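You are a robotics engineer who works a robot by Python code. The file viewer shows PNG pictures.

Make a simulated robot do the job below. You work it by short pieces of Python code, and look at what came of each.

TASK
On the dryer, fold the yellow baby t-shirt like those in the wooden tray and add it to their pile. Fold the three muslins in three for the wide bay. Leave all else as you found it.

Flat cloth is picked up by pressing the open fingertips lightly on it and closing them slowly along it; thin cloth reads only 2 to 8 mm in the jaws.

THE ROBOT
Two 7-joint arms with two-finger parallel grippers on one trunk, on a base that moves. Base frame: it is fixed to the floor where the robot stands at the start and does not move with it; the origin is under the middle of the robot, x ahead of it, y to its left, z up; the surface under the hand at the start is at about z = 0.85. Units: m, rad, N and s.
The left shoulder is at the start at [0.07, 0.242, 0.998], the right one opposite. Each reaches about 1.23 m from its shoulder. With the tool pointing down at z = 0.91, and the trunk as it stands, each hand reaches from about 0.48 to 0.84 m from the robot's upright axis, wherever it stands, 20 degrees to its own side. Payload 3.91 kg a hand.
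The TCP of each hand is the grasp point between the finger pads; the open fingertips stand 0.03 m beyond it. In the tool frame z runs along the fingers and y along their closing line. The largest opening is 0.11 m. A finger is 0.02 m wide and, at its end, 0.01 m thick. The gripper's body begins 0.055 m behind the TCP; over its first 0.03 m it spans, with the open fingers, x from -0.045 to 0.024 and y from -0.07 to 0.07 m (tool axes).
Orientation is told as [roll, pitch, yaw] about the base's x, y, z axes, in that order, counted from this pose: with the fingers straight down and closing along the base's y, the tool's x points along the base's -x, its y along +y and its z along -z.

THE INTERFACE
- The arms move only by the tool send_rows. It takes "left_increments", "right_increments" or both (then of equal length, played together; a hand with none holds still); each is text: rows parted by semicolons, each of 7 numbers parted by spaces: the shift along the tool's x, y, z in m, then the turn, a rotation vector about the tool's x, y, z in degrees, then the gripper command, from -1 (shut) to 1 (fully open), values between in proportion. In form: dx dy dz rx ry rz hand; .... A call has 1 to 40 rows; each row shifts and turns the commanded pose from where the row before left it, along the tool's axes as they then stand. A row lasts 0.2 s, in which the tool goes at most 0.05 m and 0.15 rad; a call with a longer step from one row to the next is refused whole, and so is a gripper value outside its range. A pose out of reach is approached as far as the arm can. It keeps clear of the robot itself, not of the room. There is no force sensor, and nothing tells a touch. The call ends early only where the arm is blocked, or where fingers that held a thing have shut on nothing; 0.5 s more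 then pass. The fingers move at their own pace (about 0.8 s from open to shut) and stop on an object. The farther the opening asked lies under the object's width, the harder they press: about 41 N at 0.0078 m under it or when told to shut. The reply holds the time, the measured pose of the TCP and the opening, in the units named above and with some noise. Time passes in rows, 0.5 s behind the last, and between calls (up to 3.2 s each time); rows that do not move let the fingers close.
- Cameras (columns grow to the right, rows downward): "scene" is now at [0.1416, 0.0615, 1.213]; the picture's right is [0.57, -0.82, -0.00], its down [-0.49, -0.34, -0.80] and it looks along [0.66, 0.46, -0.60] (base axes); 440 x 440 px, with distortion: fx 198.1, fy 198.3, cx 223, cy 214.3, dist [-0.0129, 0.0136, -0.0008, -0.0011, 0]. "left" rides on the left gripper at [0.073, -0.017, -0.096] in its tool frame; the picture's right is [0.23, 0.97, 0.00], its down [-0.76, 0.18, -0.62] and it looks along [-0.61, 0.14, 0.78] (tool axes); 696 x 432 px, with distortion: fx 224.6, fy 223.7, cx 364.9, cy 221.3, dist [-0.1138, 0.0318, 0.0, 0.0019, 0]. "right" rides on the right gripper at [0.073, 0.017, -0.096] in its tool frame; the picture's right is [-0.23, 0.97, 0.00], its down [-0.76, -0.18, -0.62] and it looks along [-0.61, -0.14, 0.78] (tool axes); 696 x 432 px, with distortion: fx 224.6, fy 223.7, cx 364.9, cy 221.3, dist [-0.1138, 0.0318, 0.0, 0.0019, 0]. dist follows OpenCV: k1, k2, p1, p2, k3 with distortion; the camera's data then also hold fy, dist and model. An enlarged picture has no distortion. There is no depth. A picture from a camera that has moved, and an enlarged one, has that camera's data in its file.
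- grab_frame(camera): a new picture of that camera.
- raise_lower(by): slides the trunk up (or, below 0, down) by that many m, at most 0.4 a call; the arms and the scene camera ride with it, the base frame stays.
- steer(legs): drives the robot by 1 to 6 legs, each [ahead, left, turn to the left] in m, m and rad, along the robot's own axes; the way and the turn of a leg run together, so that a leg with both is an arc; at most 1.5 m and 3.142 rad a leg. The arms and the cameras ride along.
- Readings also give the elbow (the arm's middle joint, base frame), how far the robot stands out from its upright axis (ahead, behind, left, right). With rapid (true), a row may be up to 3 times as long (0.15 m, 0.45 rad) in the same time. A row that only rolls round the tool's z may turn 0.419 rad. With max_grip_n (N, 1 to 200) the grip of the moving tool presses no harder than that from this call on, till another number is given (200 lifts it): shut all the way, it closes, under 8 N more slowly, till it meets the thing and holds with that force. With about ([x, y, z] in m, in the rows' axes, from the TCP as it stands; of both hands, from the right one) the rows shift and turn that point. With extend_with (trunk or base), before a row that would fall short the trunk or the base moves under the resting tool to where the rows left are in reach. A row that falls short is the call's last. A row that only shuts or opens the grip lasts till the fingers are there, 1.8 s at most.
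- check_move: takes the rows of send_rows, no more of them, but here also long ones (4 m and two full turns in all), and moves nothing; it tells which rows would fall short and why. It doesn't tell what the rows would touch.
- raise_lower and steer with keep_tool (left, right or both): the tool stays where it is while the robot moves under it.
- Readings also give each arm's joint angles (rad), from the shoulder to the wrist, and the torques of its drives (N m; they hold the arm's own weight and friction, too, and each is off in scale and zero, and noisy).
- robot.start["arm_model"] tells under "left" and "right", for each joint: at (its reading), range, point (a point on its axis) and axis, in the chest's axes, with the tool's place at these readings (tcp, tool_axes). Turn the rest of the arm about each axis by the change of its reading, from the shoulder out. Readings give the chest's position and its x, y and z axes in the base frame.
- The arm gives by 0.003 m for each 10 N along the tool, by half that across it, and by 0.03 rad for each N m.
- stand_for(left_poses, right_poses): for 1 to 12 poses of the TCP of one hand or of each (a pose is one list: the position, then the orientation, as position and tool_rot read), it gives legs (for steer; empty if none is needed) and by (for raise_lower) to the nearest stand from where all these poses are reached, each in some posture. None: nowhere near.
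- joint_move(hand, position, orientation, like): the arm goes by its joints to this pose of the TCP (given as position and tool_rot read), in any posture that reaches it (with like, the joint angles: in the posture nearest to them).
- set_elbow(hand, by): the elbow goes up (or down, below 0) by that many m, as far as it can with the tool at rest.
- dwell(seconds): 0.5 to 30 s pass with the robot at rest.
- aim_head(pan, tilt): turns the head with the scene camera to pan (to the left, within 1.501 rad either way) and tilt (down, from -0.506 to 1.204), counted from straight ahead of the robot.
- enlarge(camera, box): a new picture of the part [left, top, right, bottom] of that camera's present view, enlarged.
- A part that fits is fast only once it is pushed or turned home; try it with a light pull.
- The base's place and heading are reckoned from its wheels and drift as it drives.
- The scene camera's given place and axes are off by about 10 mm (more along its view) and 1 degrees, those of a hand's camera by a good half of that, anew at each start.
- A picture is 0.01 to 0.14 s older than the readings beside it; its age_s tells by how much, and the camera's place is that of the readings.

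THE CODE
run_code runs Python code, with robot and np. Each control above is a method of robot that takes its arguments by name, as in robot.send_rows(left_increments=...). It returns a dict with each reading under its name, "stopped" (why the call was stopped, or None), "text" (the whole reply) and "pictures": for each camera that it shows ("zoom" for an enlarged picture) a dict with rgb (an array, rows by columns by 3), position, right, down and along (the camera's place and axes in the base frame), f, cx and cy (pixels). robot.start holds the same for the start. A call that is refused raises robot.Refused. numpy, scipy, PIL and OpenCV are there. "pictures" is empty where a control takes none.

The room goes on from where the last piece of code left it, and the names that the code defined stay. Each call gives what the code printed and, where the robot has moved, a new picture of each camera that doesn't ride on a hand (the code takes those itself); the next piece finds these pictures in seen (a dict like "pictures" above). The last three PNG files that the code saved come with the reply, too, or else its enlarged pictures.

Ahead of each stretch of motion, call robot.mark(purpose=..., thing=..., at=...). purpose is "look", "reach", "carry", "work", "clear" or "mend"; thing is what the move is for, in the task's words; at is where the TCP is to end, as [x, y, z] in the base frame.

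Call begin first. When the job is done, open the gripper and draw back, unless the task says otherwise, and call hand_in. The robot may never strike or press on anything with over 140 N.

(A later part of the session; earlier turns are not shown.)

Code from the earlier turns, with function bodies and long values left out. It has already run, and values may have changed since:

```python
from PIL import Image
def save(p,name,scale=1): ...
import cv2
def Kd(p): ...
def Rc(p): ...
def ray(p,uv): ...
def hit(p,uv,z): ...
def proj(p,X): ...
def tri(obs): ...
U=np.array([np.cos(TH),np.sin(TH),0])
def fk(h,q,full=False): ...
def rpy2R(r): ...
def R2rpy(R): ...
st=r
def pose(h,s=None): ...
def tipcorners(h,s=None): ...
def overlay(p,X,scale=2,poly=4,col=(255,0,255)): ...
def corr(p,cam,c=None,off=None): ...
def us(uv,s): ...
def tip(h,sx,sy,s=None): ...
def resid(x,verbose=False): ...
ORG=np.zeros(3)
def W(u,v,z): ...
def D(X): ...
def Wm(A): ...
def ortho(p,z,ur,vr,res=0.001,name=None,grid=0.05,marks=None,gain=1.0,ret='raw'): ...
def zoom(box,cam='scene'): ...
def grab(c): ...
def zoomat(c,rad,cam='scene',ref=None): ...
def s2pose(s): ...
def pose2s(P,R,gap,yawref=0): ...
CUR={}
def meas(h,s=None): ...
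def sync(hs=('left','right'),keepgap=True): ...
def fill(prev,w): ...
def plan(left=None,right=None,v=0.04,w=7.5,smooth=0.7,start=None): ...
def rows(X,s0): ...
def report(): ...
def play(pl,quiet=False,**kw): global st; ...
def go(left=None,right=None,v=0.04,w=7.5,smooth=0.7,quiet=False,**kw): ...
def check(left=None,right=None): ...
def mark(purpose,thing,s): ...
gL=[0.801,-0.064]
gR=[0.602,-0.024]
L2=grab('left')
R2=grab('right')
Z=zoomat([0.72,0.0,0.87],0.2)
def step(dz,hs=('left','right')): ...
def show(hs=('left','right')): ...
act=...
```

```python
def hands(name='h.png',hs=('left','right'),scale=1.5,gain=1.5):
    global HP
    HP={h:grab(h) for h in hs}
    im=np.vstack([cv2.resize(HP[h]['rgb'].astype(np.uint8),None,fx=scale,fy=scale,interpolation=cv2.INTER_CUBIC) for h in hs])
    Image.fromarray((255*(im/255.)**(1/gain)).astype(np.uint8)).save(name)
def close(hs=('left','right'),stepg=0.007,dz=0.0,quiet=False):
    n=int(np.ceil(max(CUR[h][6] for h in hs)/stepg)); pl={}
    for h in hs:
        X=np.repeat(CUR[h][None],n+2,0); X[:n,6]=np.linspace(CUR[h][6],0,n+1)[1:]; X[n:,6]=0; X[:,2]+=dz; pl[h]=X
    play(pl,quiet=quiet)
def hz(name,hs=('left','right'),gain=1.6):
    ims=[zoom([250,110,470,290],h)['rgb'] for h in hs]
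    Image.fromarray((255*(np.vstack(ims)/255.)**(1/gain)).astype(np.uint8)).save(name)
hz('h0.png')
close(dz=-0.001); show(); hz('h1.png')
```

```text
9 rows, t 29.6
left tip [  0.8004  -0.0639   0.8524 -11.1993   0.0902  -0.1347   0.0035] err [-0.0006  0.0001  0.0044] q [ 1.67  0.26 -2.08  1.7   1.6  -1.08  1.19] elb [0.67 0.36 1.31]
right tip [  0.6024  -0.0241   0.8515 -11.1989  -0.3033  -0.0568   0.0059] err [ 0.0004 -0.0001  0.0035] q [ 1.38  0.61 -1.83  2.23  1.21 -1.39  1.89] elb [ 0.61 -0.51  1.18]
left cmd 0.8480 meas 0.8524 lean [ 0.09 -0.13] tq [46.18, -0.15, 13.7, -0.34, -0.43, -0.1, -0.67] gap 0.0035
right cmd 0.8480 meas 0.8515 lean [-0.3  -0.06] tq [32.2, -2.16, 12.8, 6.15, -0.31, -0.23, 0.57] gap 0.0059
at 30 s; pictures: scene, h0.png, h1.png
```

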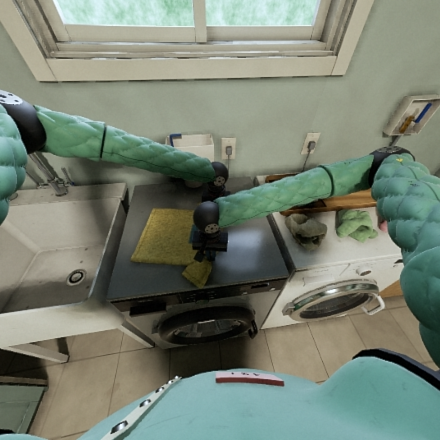

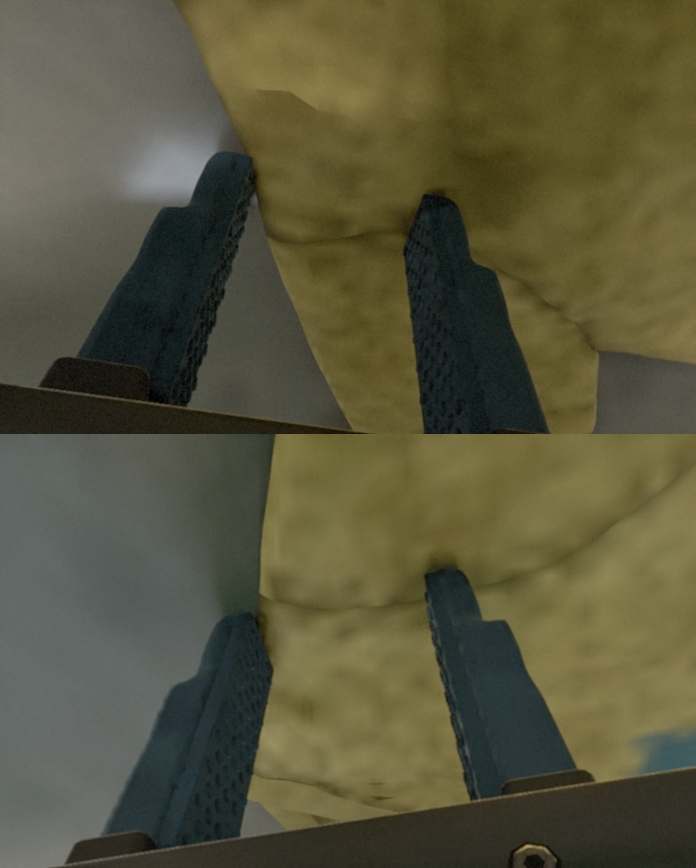

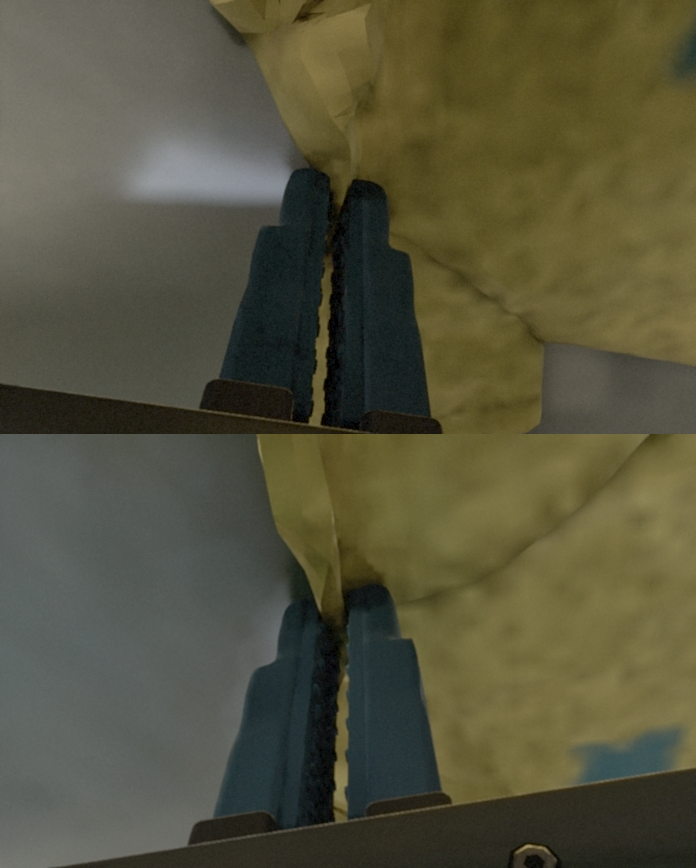

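```python
def pair(c,phi,sep,z,yl=None,yr=None,**k):
    d=np.array([np.cos(np.radians(phi)),np.sin(np.radians(phi))])*sep/2
    return [c[0]+d[0],c[1]+d[1],z,phi if yl is None else yl],[c[0]-d[0],c[1]-d[1],z,phi if yr is None else yr]
ks=[pair((0.703,-0.035),-11,0.203,0.90),pair((0.715,0.02),-11,0.203,1.04),pair((0.74,0.05),5,0.203,1.16),pair((0.79,0.04),33,0.203,1.205),pair((0.85,0.03),62,0.203,1.205),pair((0.915,0.02),90,0.203,1.205)]
mark('work','yellow baby t-shirt',ks[-1][0])
go(left=[k[0] for k in ks],right=[k[1] for k in ks],v=[0.02,0.035,0.035,0.035,0.03,0.025],w=6)
Z=zoomat([0.88,0.02,1.03],0.28); save(Z,'z.png',2.2)
```

```text
27 rows, t 36.1
left tip [ 0.9135  0.1206  1.2062 89.8707  0.1142 -0.1721  0.0035] err [-0.0015 -0.0009  0.0012] q [ 2.14  0.49 -2.1   1.6   2.06 -1.35  2.46] elb [0.56 0.48 1.53]
right tip [ 0.9139 -0.0814  1.2064 89.9283  0.2289 -0.2295  0.0035] err [-0.0011  0.0001  0.0014] q [ 1.66  0.57 -1.4   1.61  1.65 -1.78 -0.5 ] elb [ 0.63 -0.49  1.33]
at 36 s; pictures: scene, z.png
```

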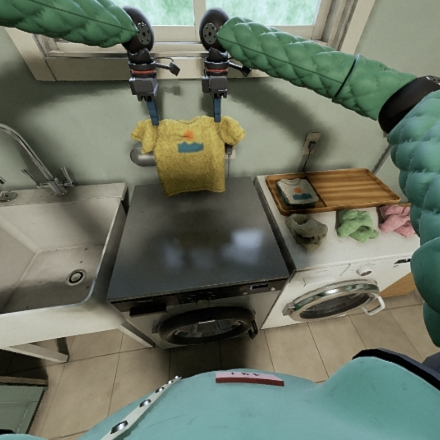

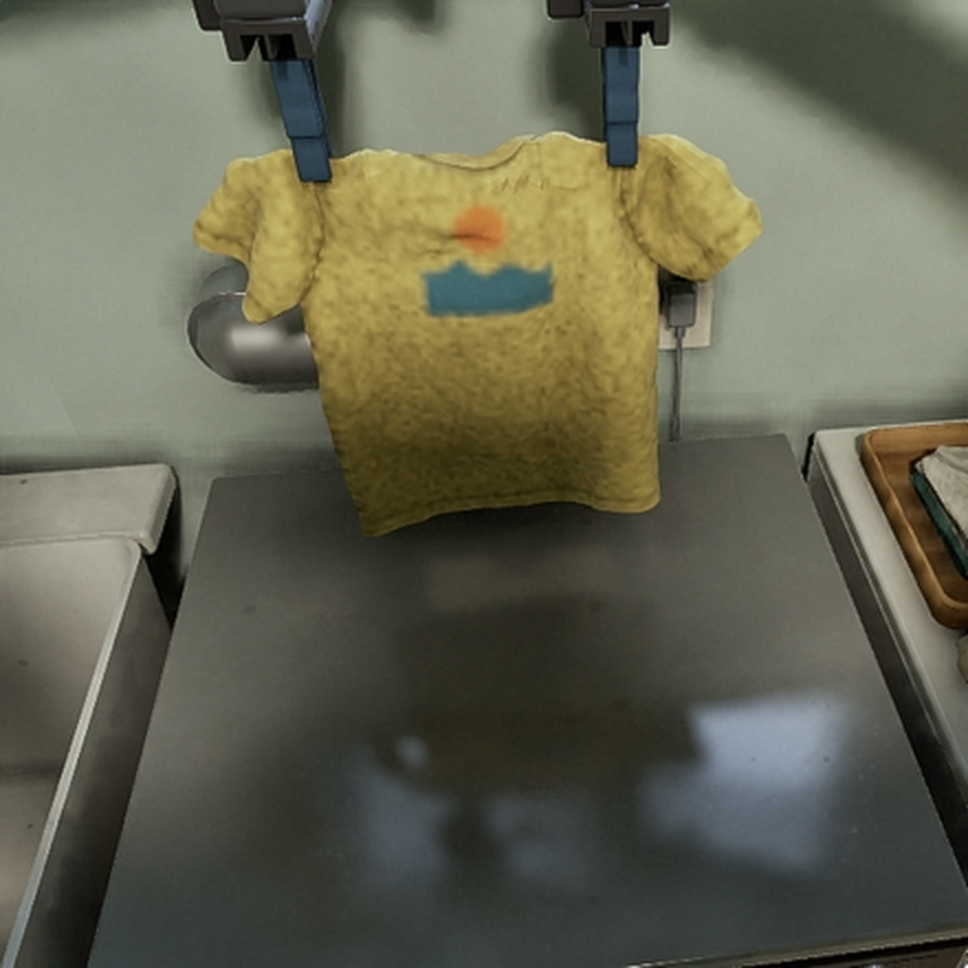

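```python
def hitu(p,uv,u):
    v=ray(p,uv); o=np.array(p['position']); t=(u-(o-ORG)@U)/(v@U); return D(o+v*t[:,None])
print(hitu(Z,us([(368,535),(510,503),(655,510),(195,240),(760,228)],2.2),0.915))
Zhang=Z; sthang=st
Zt=zoomat([0.91,-0.45,0.88],0.14); save(Zt,'z1.png',2.2)
Zt2=zoomat([0.8,-0.6,0.87],0.3); save(Zt2,'z2.png',2.2)
ortho(Zt2,0.875,(0.5,1.1),(-0.97,-0.27),0.0007,'o1.png',gain=1.3);
```

```text
[[ 0.915   0.1497  0.8884]
 [ 0.915   0.0211  0.9131]
 [ 0.915  -0.1091  0.8924]
 [ 0.915   0.2123  1.1635]
 [ 0.915  -0.1827  1.1529]]
at 37 s; pictures: z1.png, z2.png, o1.png
```

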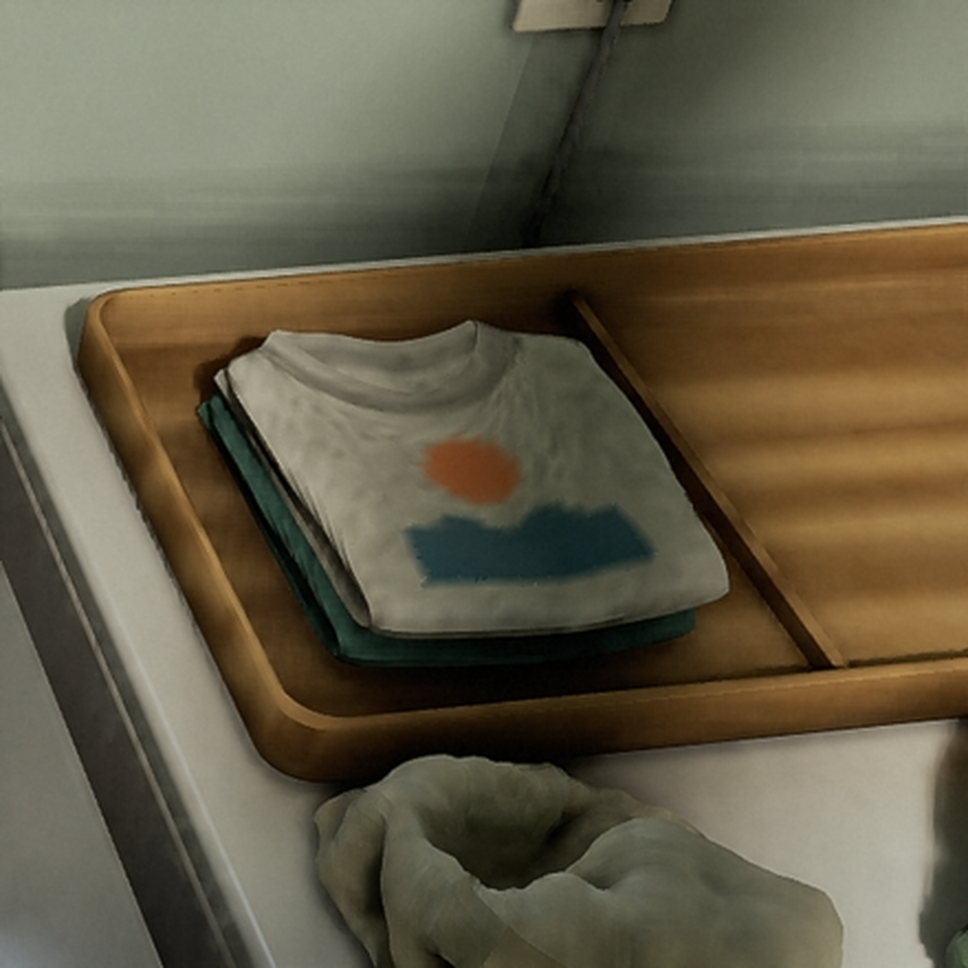

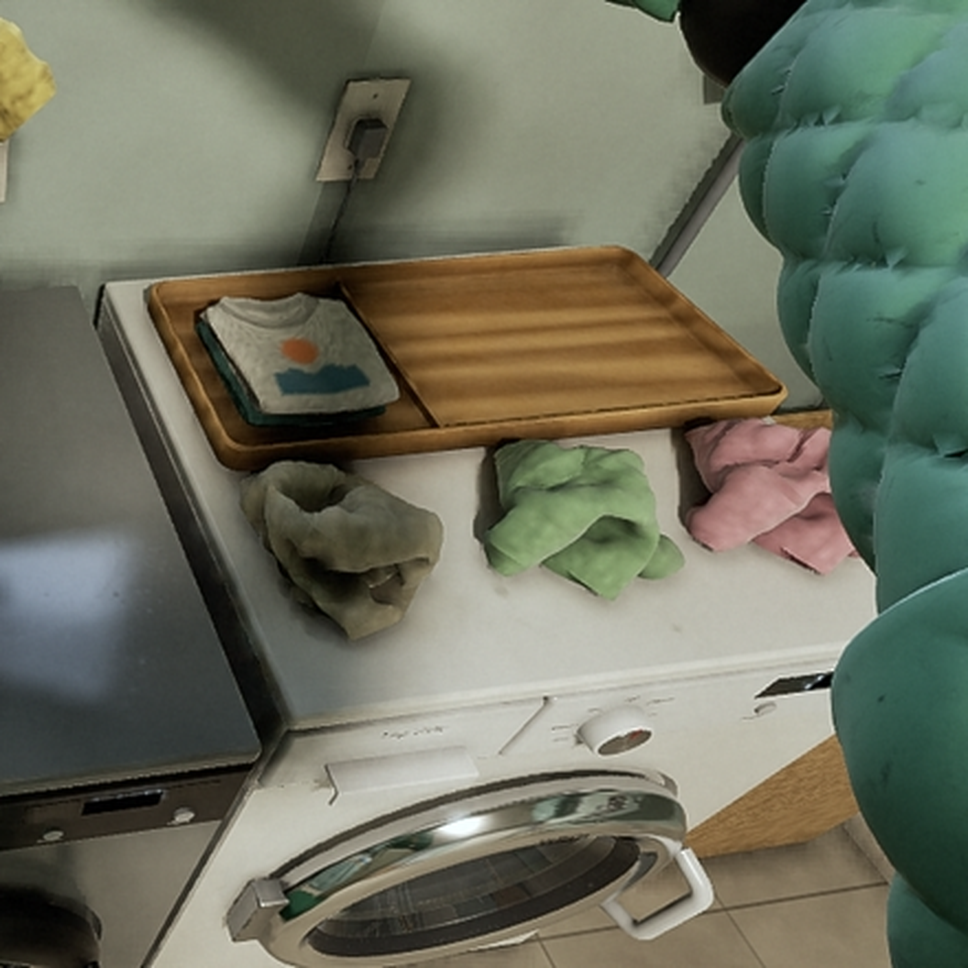

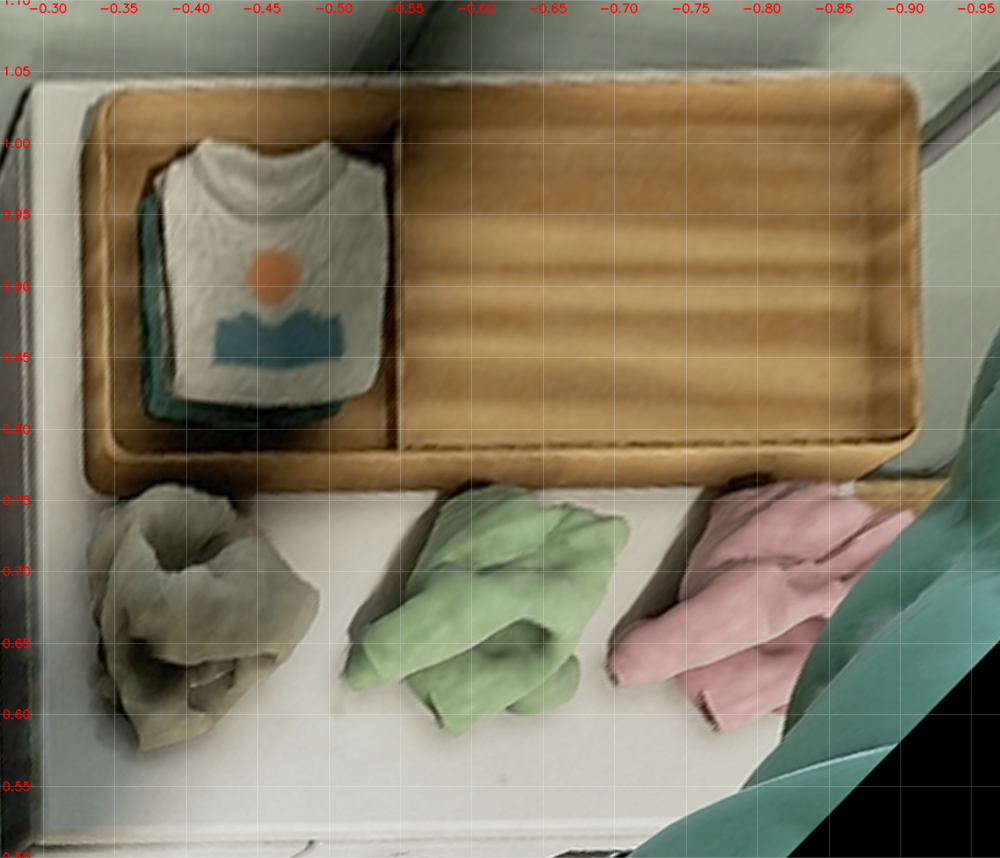

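```python
def both(path,vl,vr):
    return dict(left=[[p[0],vl,p[1],None,p[2]] for p in path],right=[[p[0],vr,p[1],None,p[2]] for p in path])
path=[(0.935,1.178,0),(0.86,1.128,-5),(0.63,0.892,-28),(0.578,0.862,-30)]
mark('work','yellow baby t-shirt',[0.578,0.1225,0.862,90,-30])
go(**both(path,0.1225,-0.0825),v=[0.02,0.028,0.032,0.02])
Z=zoomat([0.74,0.02,0.86],0.27); save(Z,'z.png',2.2); hands()
```

```text
21 rows, t 43.2
left tip [  0.5769   0.1225   0.8632  89.9392 -29.9085  -0.1482   0.0035] err [-0.0011  0.      0.0012] q [ 0.59  0.77 -1.19  2.49  0.33 -1.76  2.9 ] elb [0.38 0.6  0.94]
right tip [  0.577   -0.0829   0.8634  90.0157 -29.9084   0.1117   0.0032] err [-0.001  -0.0004  0.0014] q [ 1.2   0.74 -1.83  2.48  0.49 -1.63  0.26] elb [ 0.55 -0.57  1.12]
at 43 s; pictures: scene, z.png, h.png
```

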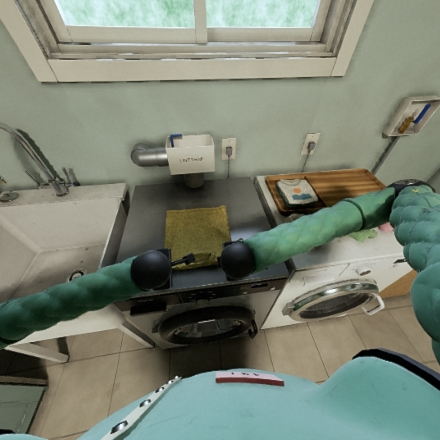

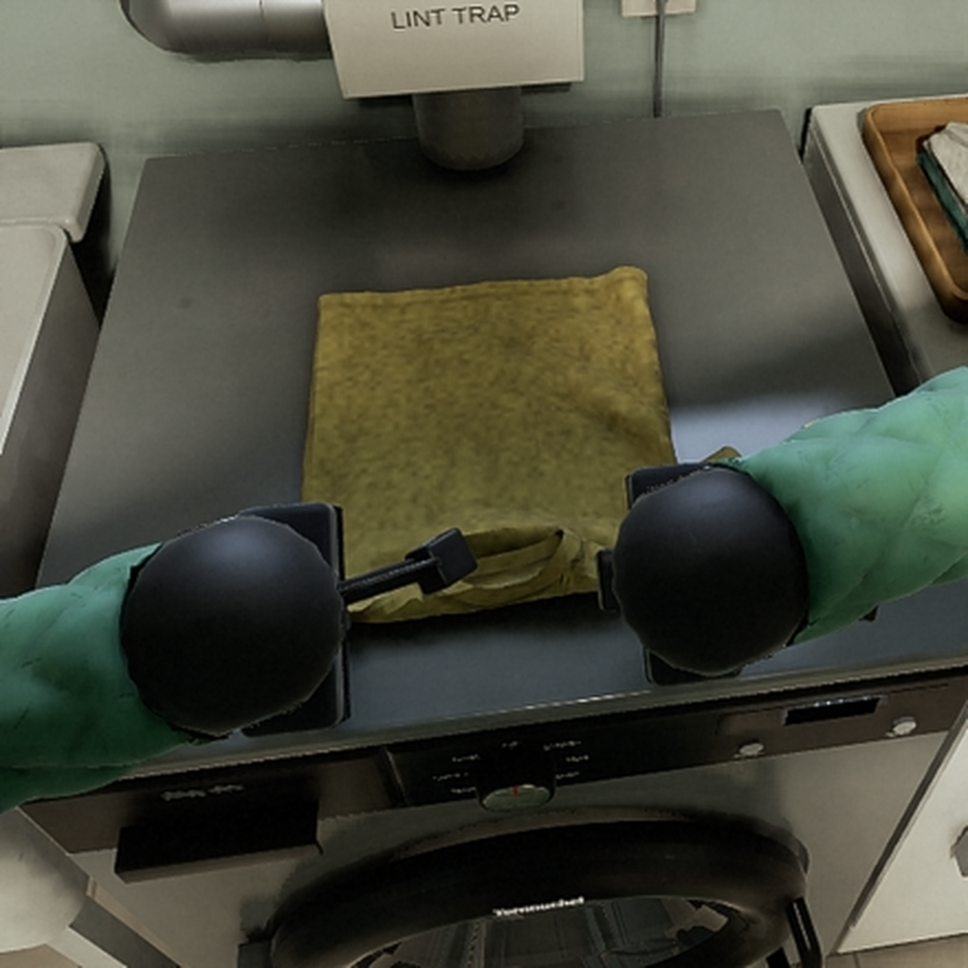

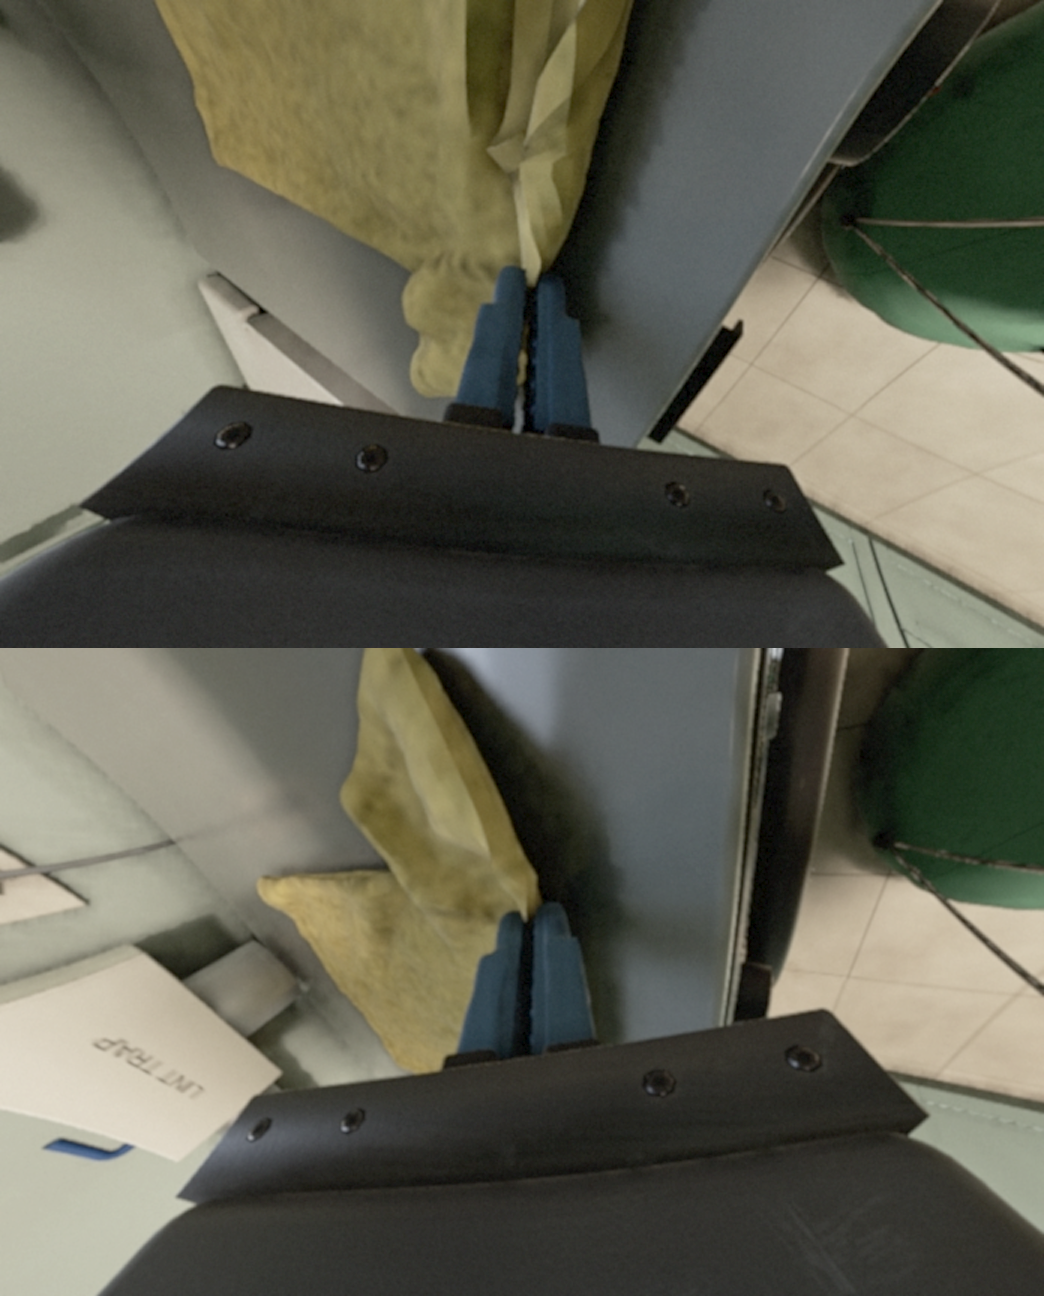

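```python
mark('clear','yellow baby t-shirt',[0.68,0.22,0.98,20])
go(left=[[0.572,None,0.866,None,-22,0,0.035],[0.556,None,0.885,None,-8,0,0.046],[0.60,0.16,0.95,65,0],[0.68,0.22,0.98,20]],
   right=[[0.572,None,0.866,None,-22,0,0.035],[0.556,None,0.885,None,-8,0,0.046],[0.58,-0.12,0.95,65,0],[0.62,-0.19,0.98,20]],v=[0.008,0.015,0.035,0.04])
def look(c=(0.74,0.02,0.855),rad=0.27,res=0.0006,name='o.png',marks=None,gain=1.3,zname=None):
    global ZL
    ZL=zoomat(c,rad*0.85); ortho(ZL,c[2],(c[0]-rad,c[0]+rad),(c[1]-rad,c[1]+rad),res,name,marks=marks,gain=gain)
    if zname: Image.fromarray((255*(ZL['rgb']/255.)**(1/gain)).astype(np.uint8)).resize((968,968),Image.LANCZOS).save(zname)
look(zname='z.png')
```

```text
15 rows, t 46.6
left tip [ 0.6785  0.2197  0.9811 19.7976  0.166  -0.1229  0.0459] err [-0.0015 -0.0003  0.0011] q [ 1.07  0.92 -1.14  2.22  1.34 -1.76  1.53] elb [0.45 0.66 1.12]
right tip [ 0.619  -0.1915  0.9807 19.7978  0.      0.      0.0456] err [-0.001  -0.0015  0.0007] q [ 1.31  1.01 -1.46  2.37  1.39 -1.59  1.02] elb [ 0.47 -0.67  1.2 ]
at 47 s; pictures: scene, o.png, z.png
```

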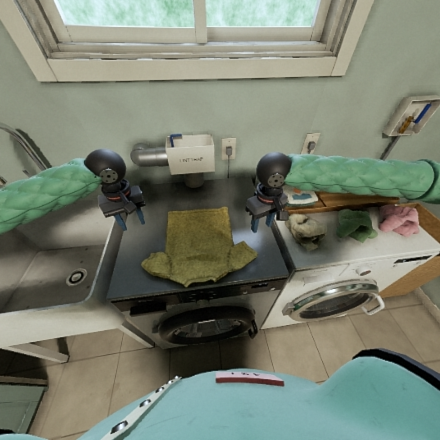

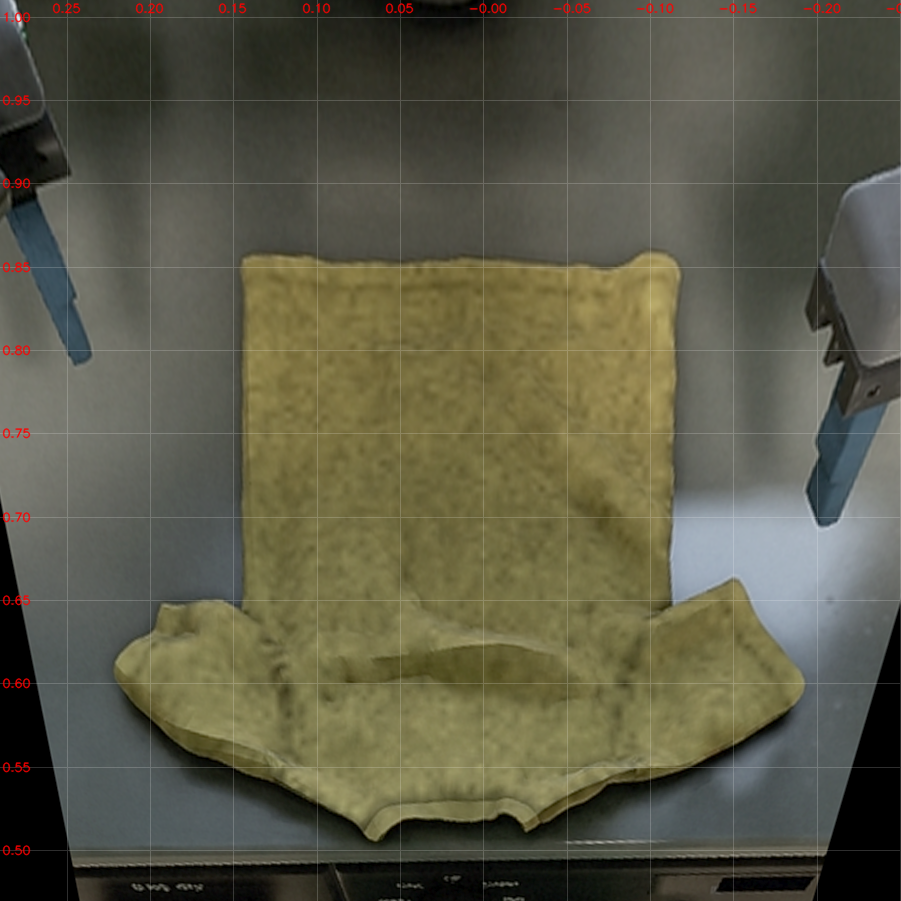

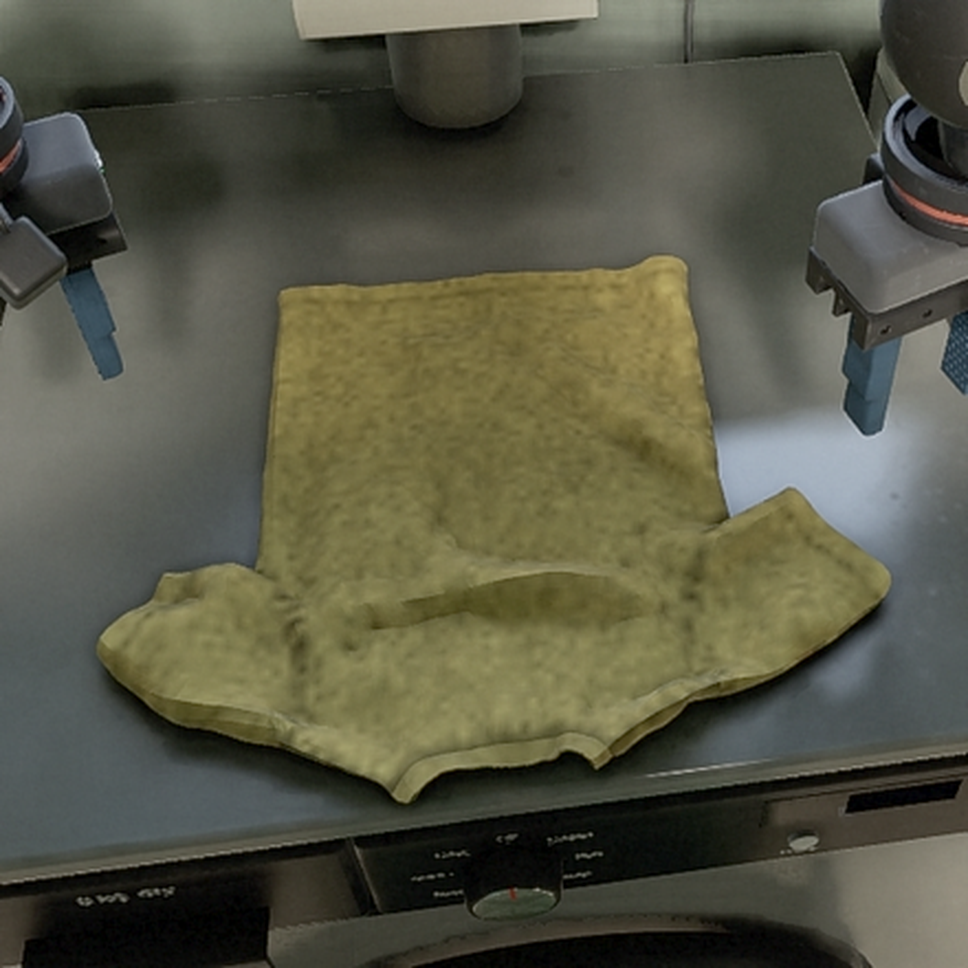

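```python
mark('reach','yellow baby t-shirt',[0.836,0.131,0.852,0])
go(left=[[0.82,0.15,0.95,0,0,0,0.03],[0.835,0.133,0.91],[0.836,0.131,0.88]],right=[[0.605,0.02,0.96,0,0,0,0.042],[0.606,0.18,0.925],[0.606,0.196,0.89]],v=[0.045,0.04,0.025])
def hov(zs=0.856,name='h.png',hs=('left','right'),rad=0.1,res=0.0004,gain=1.5,c=None):
    global HP
    HP={h:grab(h) for h in hs}; ims=[]
    for h in hs:
        m=meas(h) if c is None else c[h]; T=D(tipcorners(h)); 
        im=ortho(HP[h],zs,(m[0]-rad,m[0]+rad),(m[1]-rad,m[1]+rad),res,grid=0.02,gain=gain,ret='im')
        for k in(0,4): cv2.polylines(im,[np.round(np.c_[(m[1]+rad-T[k:k+4,1])/res,(m[0]+rad-T[k:k+4,0])/res]).astype(np.int32)],True,(255,0,255),1,cv2.LINE_AA)
        raw=cv2.resize((255*(HP[h]['rgb']/255.)**(1/gain)).astype(np.uint8),None,fx=im.shape[0]/432,fy=im.shape[0]/432,interpolation=cv2.INTER_CUBIC)
        ims.append(np.hstack([im[:raw.shape[0],:int(2*rad/res)],raw[:im.shape[0]]]))
    Image.fromarray(np.vstack(ims)).save(name)
hov()
```

```text
13 rows, t 50.3
left tip [ 0.8354  0.1309  0.8814  0.3174 -0.114  -0.1152  0.03  ] err [-0.0006 -0.0001  0.0014] q [ 1.09  0.64 -1.26  1.79  1.19 -1.66  1.06] elb [0.55 0.55 1.08]
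right tip [0.605  0.1963 0.8911 0.0881 0.1146 0.0002 0.0427] err [-0.001   0.0003  0.0011] q [ 1.22  0.2  -1.57  1.97  1.22 -1.64  1.77] elb [ 0.66 -0.3   1.09]
at 50 s; pictures: scene, h.png
```

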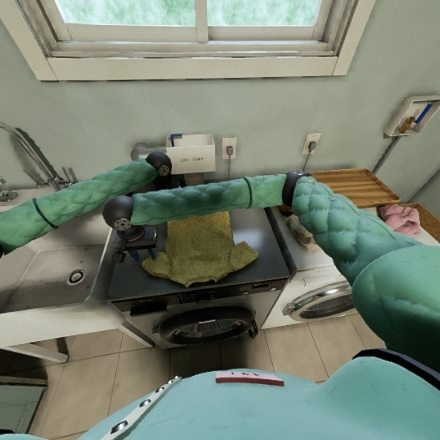

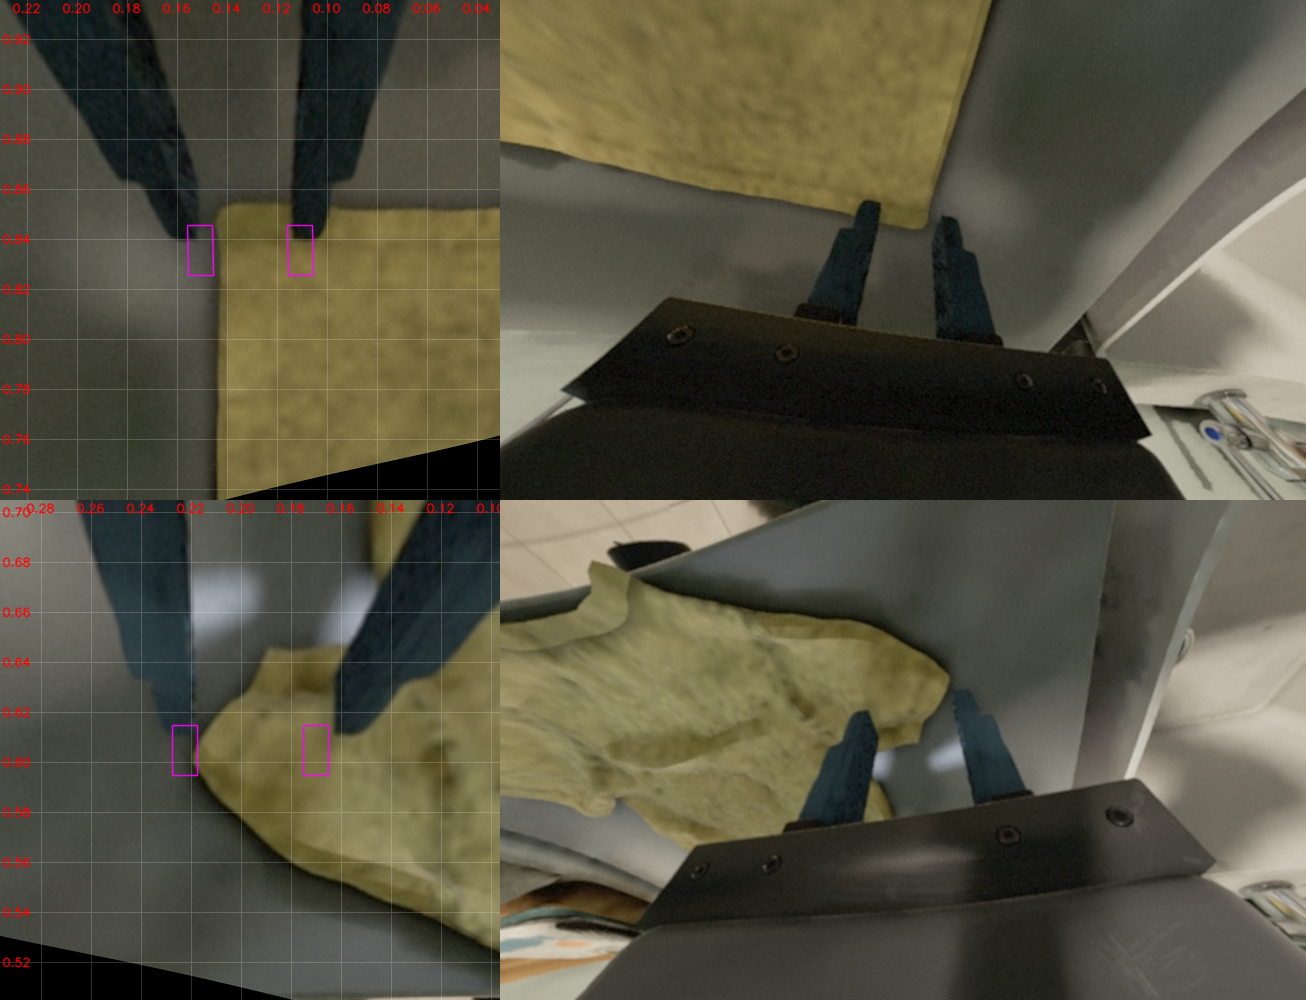

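```python
ZT=0.849
def pinch(sh,stepg=0.007,quiet=False):
    # sh: hand -> (du,dv) shift of the hand while it closes
    n=int(np.ceil(max(CUR[h][6] for h in sh)/stepg)); pl={}
    for h in sh:
        nh=min(n,int(np.ceil(CUR[h][6]/0.0055)))
        X=np.repeat(CUR[h][None],n+2,0); f=np.r_[np.zeros(n-nh),np.linspace(0,1,nh+1)[1:],1,1]
        X[:,6]=CUR[h][6]*(1-f); X[:,0]+=sh[h][0]*f; X[:,1]+=sh[h][1]*f; pl[h]=X
    play(pl,quiet=quiet)
go(left=[[0.837,0.131,0.858],[None,None,ZT]],right=[[0.606,0.198,0.858],[None,None,ZT]],v=[0.02,0.008],smooth=0.4)
pinch({'left':(0,-0.012),'right':(0,-0.018)}); hz('h1.png')
```

```text
4 rows, t 51.7
left tip [ 0.8363  0.1301  0.8524  0.317  -0.2298  0.1133  0.0297] err [-0.0007 -0.0009  0.0034] q [ 1.07  0.63 -1.28  1.77  1.16 -1.62  1.05] elb [0.55 0.54 1.07]
right tip [ 0.6055  0.1975  0.8526  0.2026 -0.0014  0.4011  0.0397] err [-0.0005 -0.0005  0.0036] q [ 1.19  0.2  -1.61  1.94  1.18 -1.6   1.76] elb [ 0.66 -0.3   1.08]
8 rows, t 53.4
left tip [ 0.8368  0.1188  0.8524  0.0878 -0.115   0.2863  0.0038] err [-0.0002 -0.0002  0.0034] q [ 1.08  0.61 -1.29  1.76  1.17 -1.62  1.06] elb [0.55 0.54 1.07]
right tip [ 0.6056  0.1806  0.8529  0.2029 -0.2861 -0.1156  0.0032] err [-0.0004  0.0006  0.0039] q [ 1.19  0.23 -1.61  1.97  1.17 -1.6   1.75] elb [ 0.65 -0.32  1.08]
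at 53 s; pictures: scene, h1.png
```

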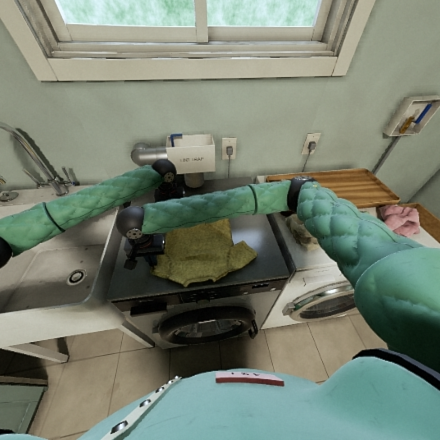

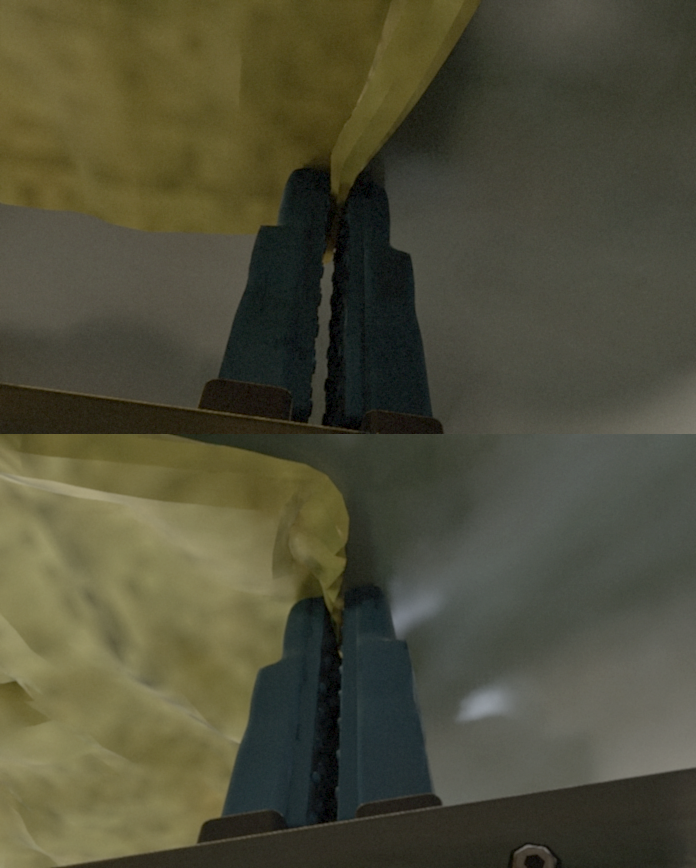

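```python
def arc(u,v0,vf,v1,z1,lean,hs=0.9,n=6,u1=None):
    out=[]; r=abs(v0-vf); u1=u if u1 is None else u1
    for k in range(1,n+1):
        a=np.pi*k/n; f=(1-np.cos(a))/2
        out.append([u+(u1-u)*f,v0+(v1-v0)*f,0.852+(z1-0.852)*k/n+hs*r*np.sin(a),None,0,lean*k/n])
    return out
mark('work','yellow baby t-shirt',[0.837,0.066,0.864,0,0,-25])
go(left=arc(0.837,0.119,0.092,0.066,0.863,-25,0.85),right=arc(0.606,0.180,0.092,0.004,0.866,-25,0.8),v=0.02,smooth=0.5)
hov(0.862); Z=zoomat([0.70,0.02,0.86],0.2); save(Z,'z.png',2.2)
```

```text
15 rows, t 57.5
left tip [  0.8355   0.0654   0.8641   0.1263  -0.1222 -25.0958   0.0038] err [-0.0015 -0.0006  0.0011] q [ 1.38  0.39 -1.71  1.65  1.23 -1.78  1.27] elb [0.64 0.43 1.18]
right tip [  0.6047   0.0044   0.8672  -0.1984  -0.0865 -24.9808   0.0032] err [-0.0013  0.0004  0.0012] q [ 1.03  0.77 -1.45  2.27  1.13 -1.18  1.48] elb [ 0.52 -0.58  1.07]
at 59 s; pictures: scene, h.png, z.png
```

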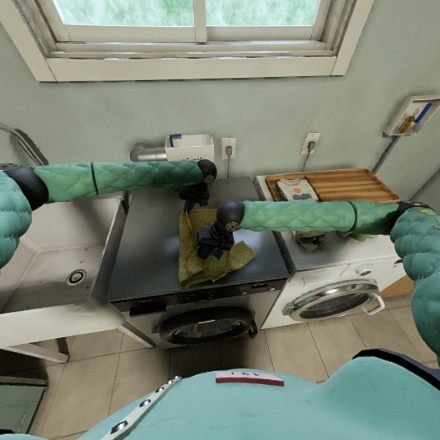

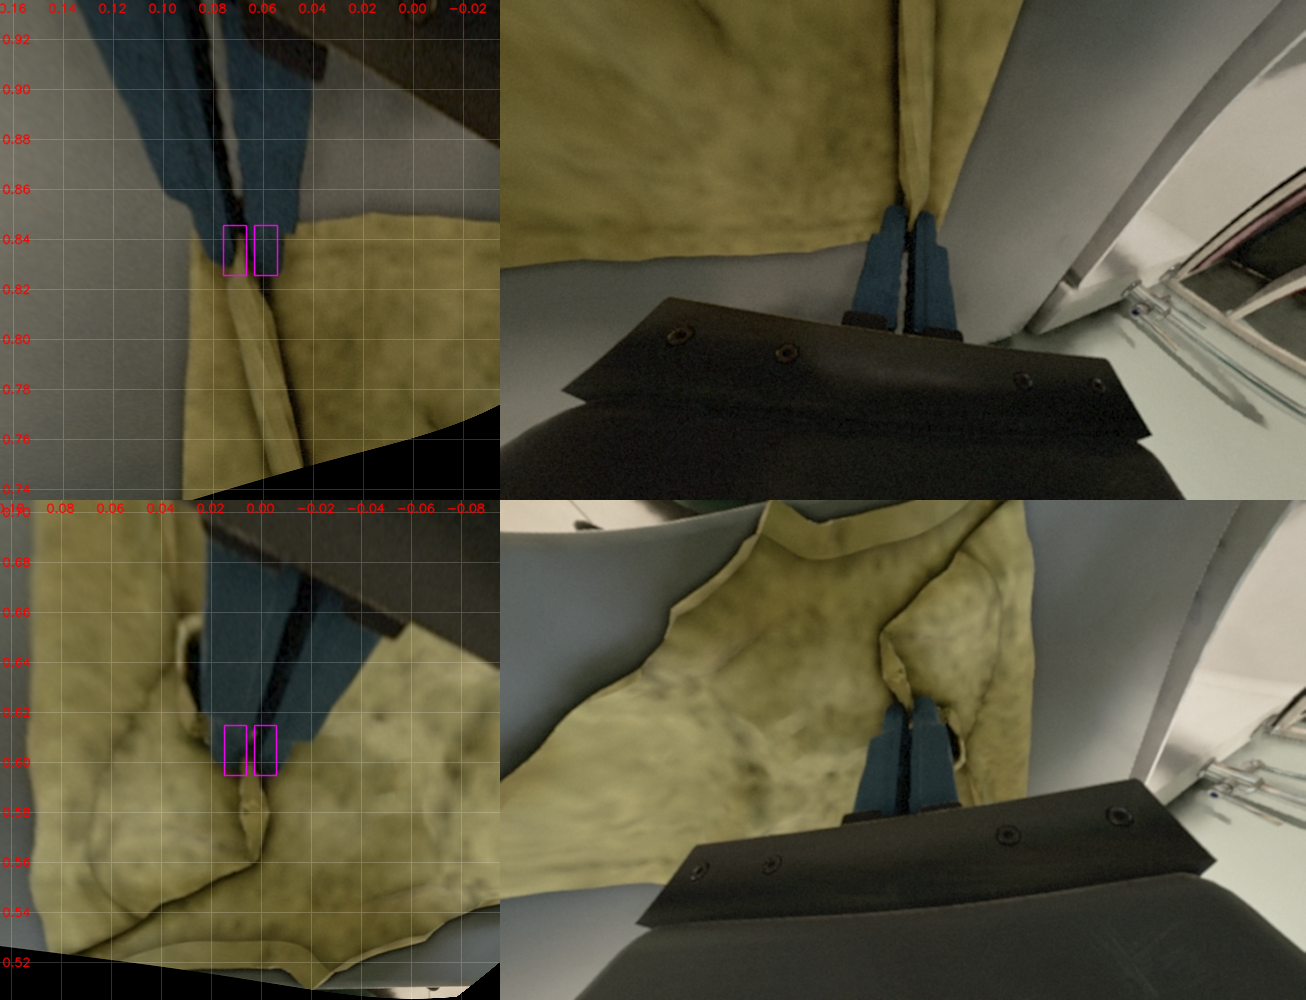

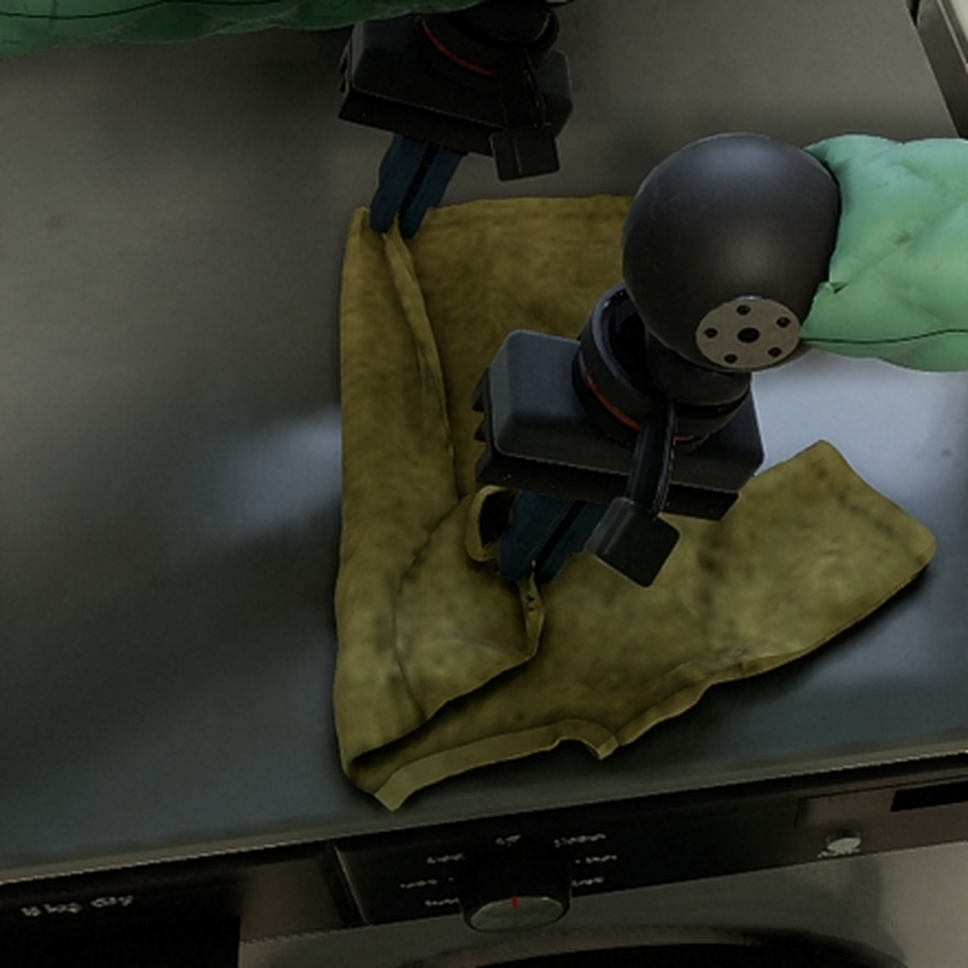

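```python
mark('clear','yellow baby t-shirt',[0.837,0.02,0.89,0])
go(left=[[None,0.054,0.866,None,0,-15,0.025],[None,0.035,0.871,None,0,-8,0.03],[None,0.015,0.895,None,0,0]],
   right=[[None,-0.010,0.870,None,0,-15,0.028],[None,-0.032,0.876,None,0,-8,0.035],[None,-0.055,0.905,None,0,0,0.042]],v=[0.007,0.012,0.025],smooth=0.4,quiet=True)
mark('reach','yellow baby t-shirt',[0.836,-0.102,0.852,0])
go(left=[[0.836,-0.085,0.905,None,0,0,0.03],[0.836,-0.102,0.888]],right=[[0.606,-0.155,0.91],[0.606,-0.171,0.89]],v=[0.035,0.02])
hov(0.858); Z=zoomat([0.70,0.02,0.86],0.2); save(Z,'z.png',2.2)
```

```text
6 rows, t 62.9
left tip [ 0.8349 -0.1026  0.8886  0.0878  0.115  -0.2863  0.03  ] err [-0.0011 -0.0006  0.0006] q [ 1.31  0.28 -1.54  1.6   1.32 -1.53  1.3 ] elb [0.65 0.37 1.14]
right tip [ 0.6052 -0.1708  0.8912 -0.1984  0.2292 -0.0008  0.0429] err [-0.0008  0.0002  0.0012] q [ 1.19  0.96 -1.54  2.34  1.21 -1.53  1.42] elb [ 0.48 -0.65  1.15]
at 63 s; pictures: scene, h.png, z.png
```

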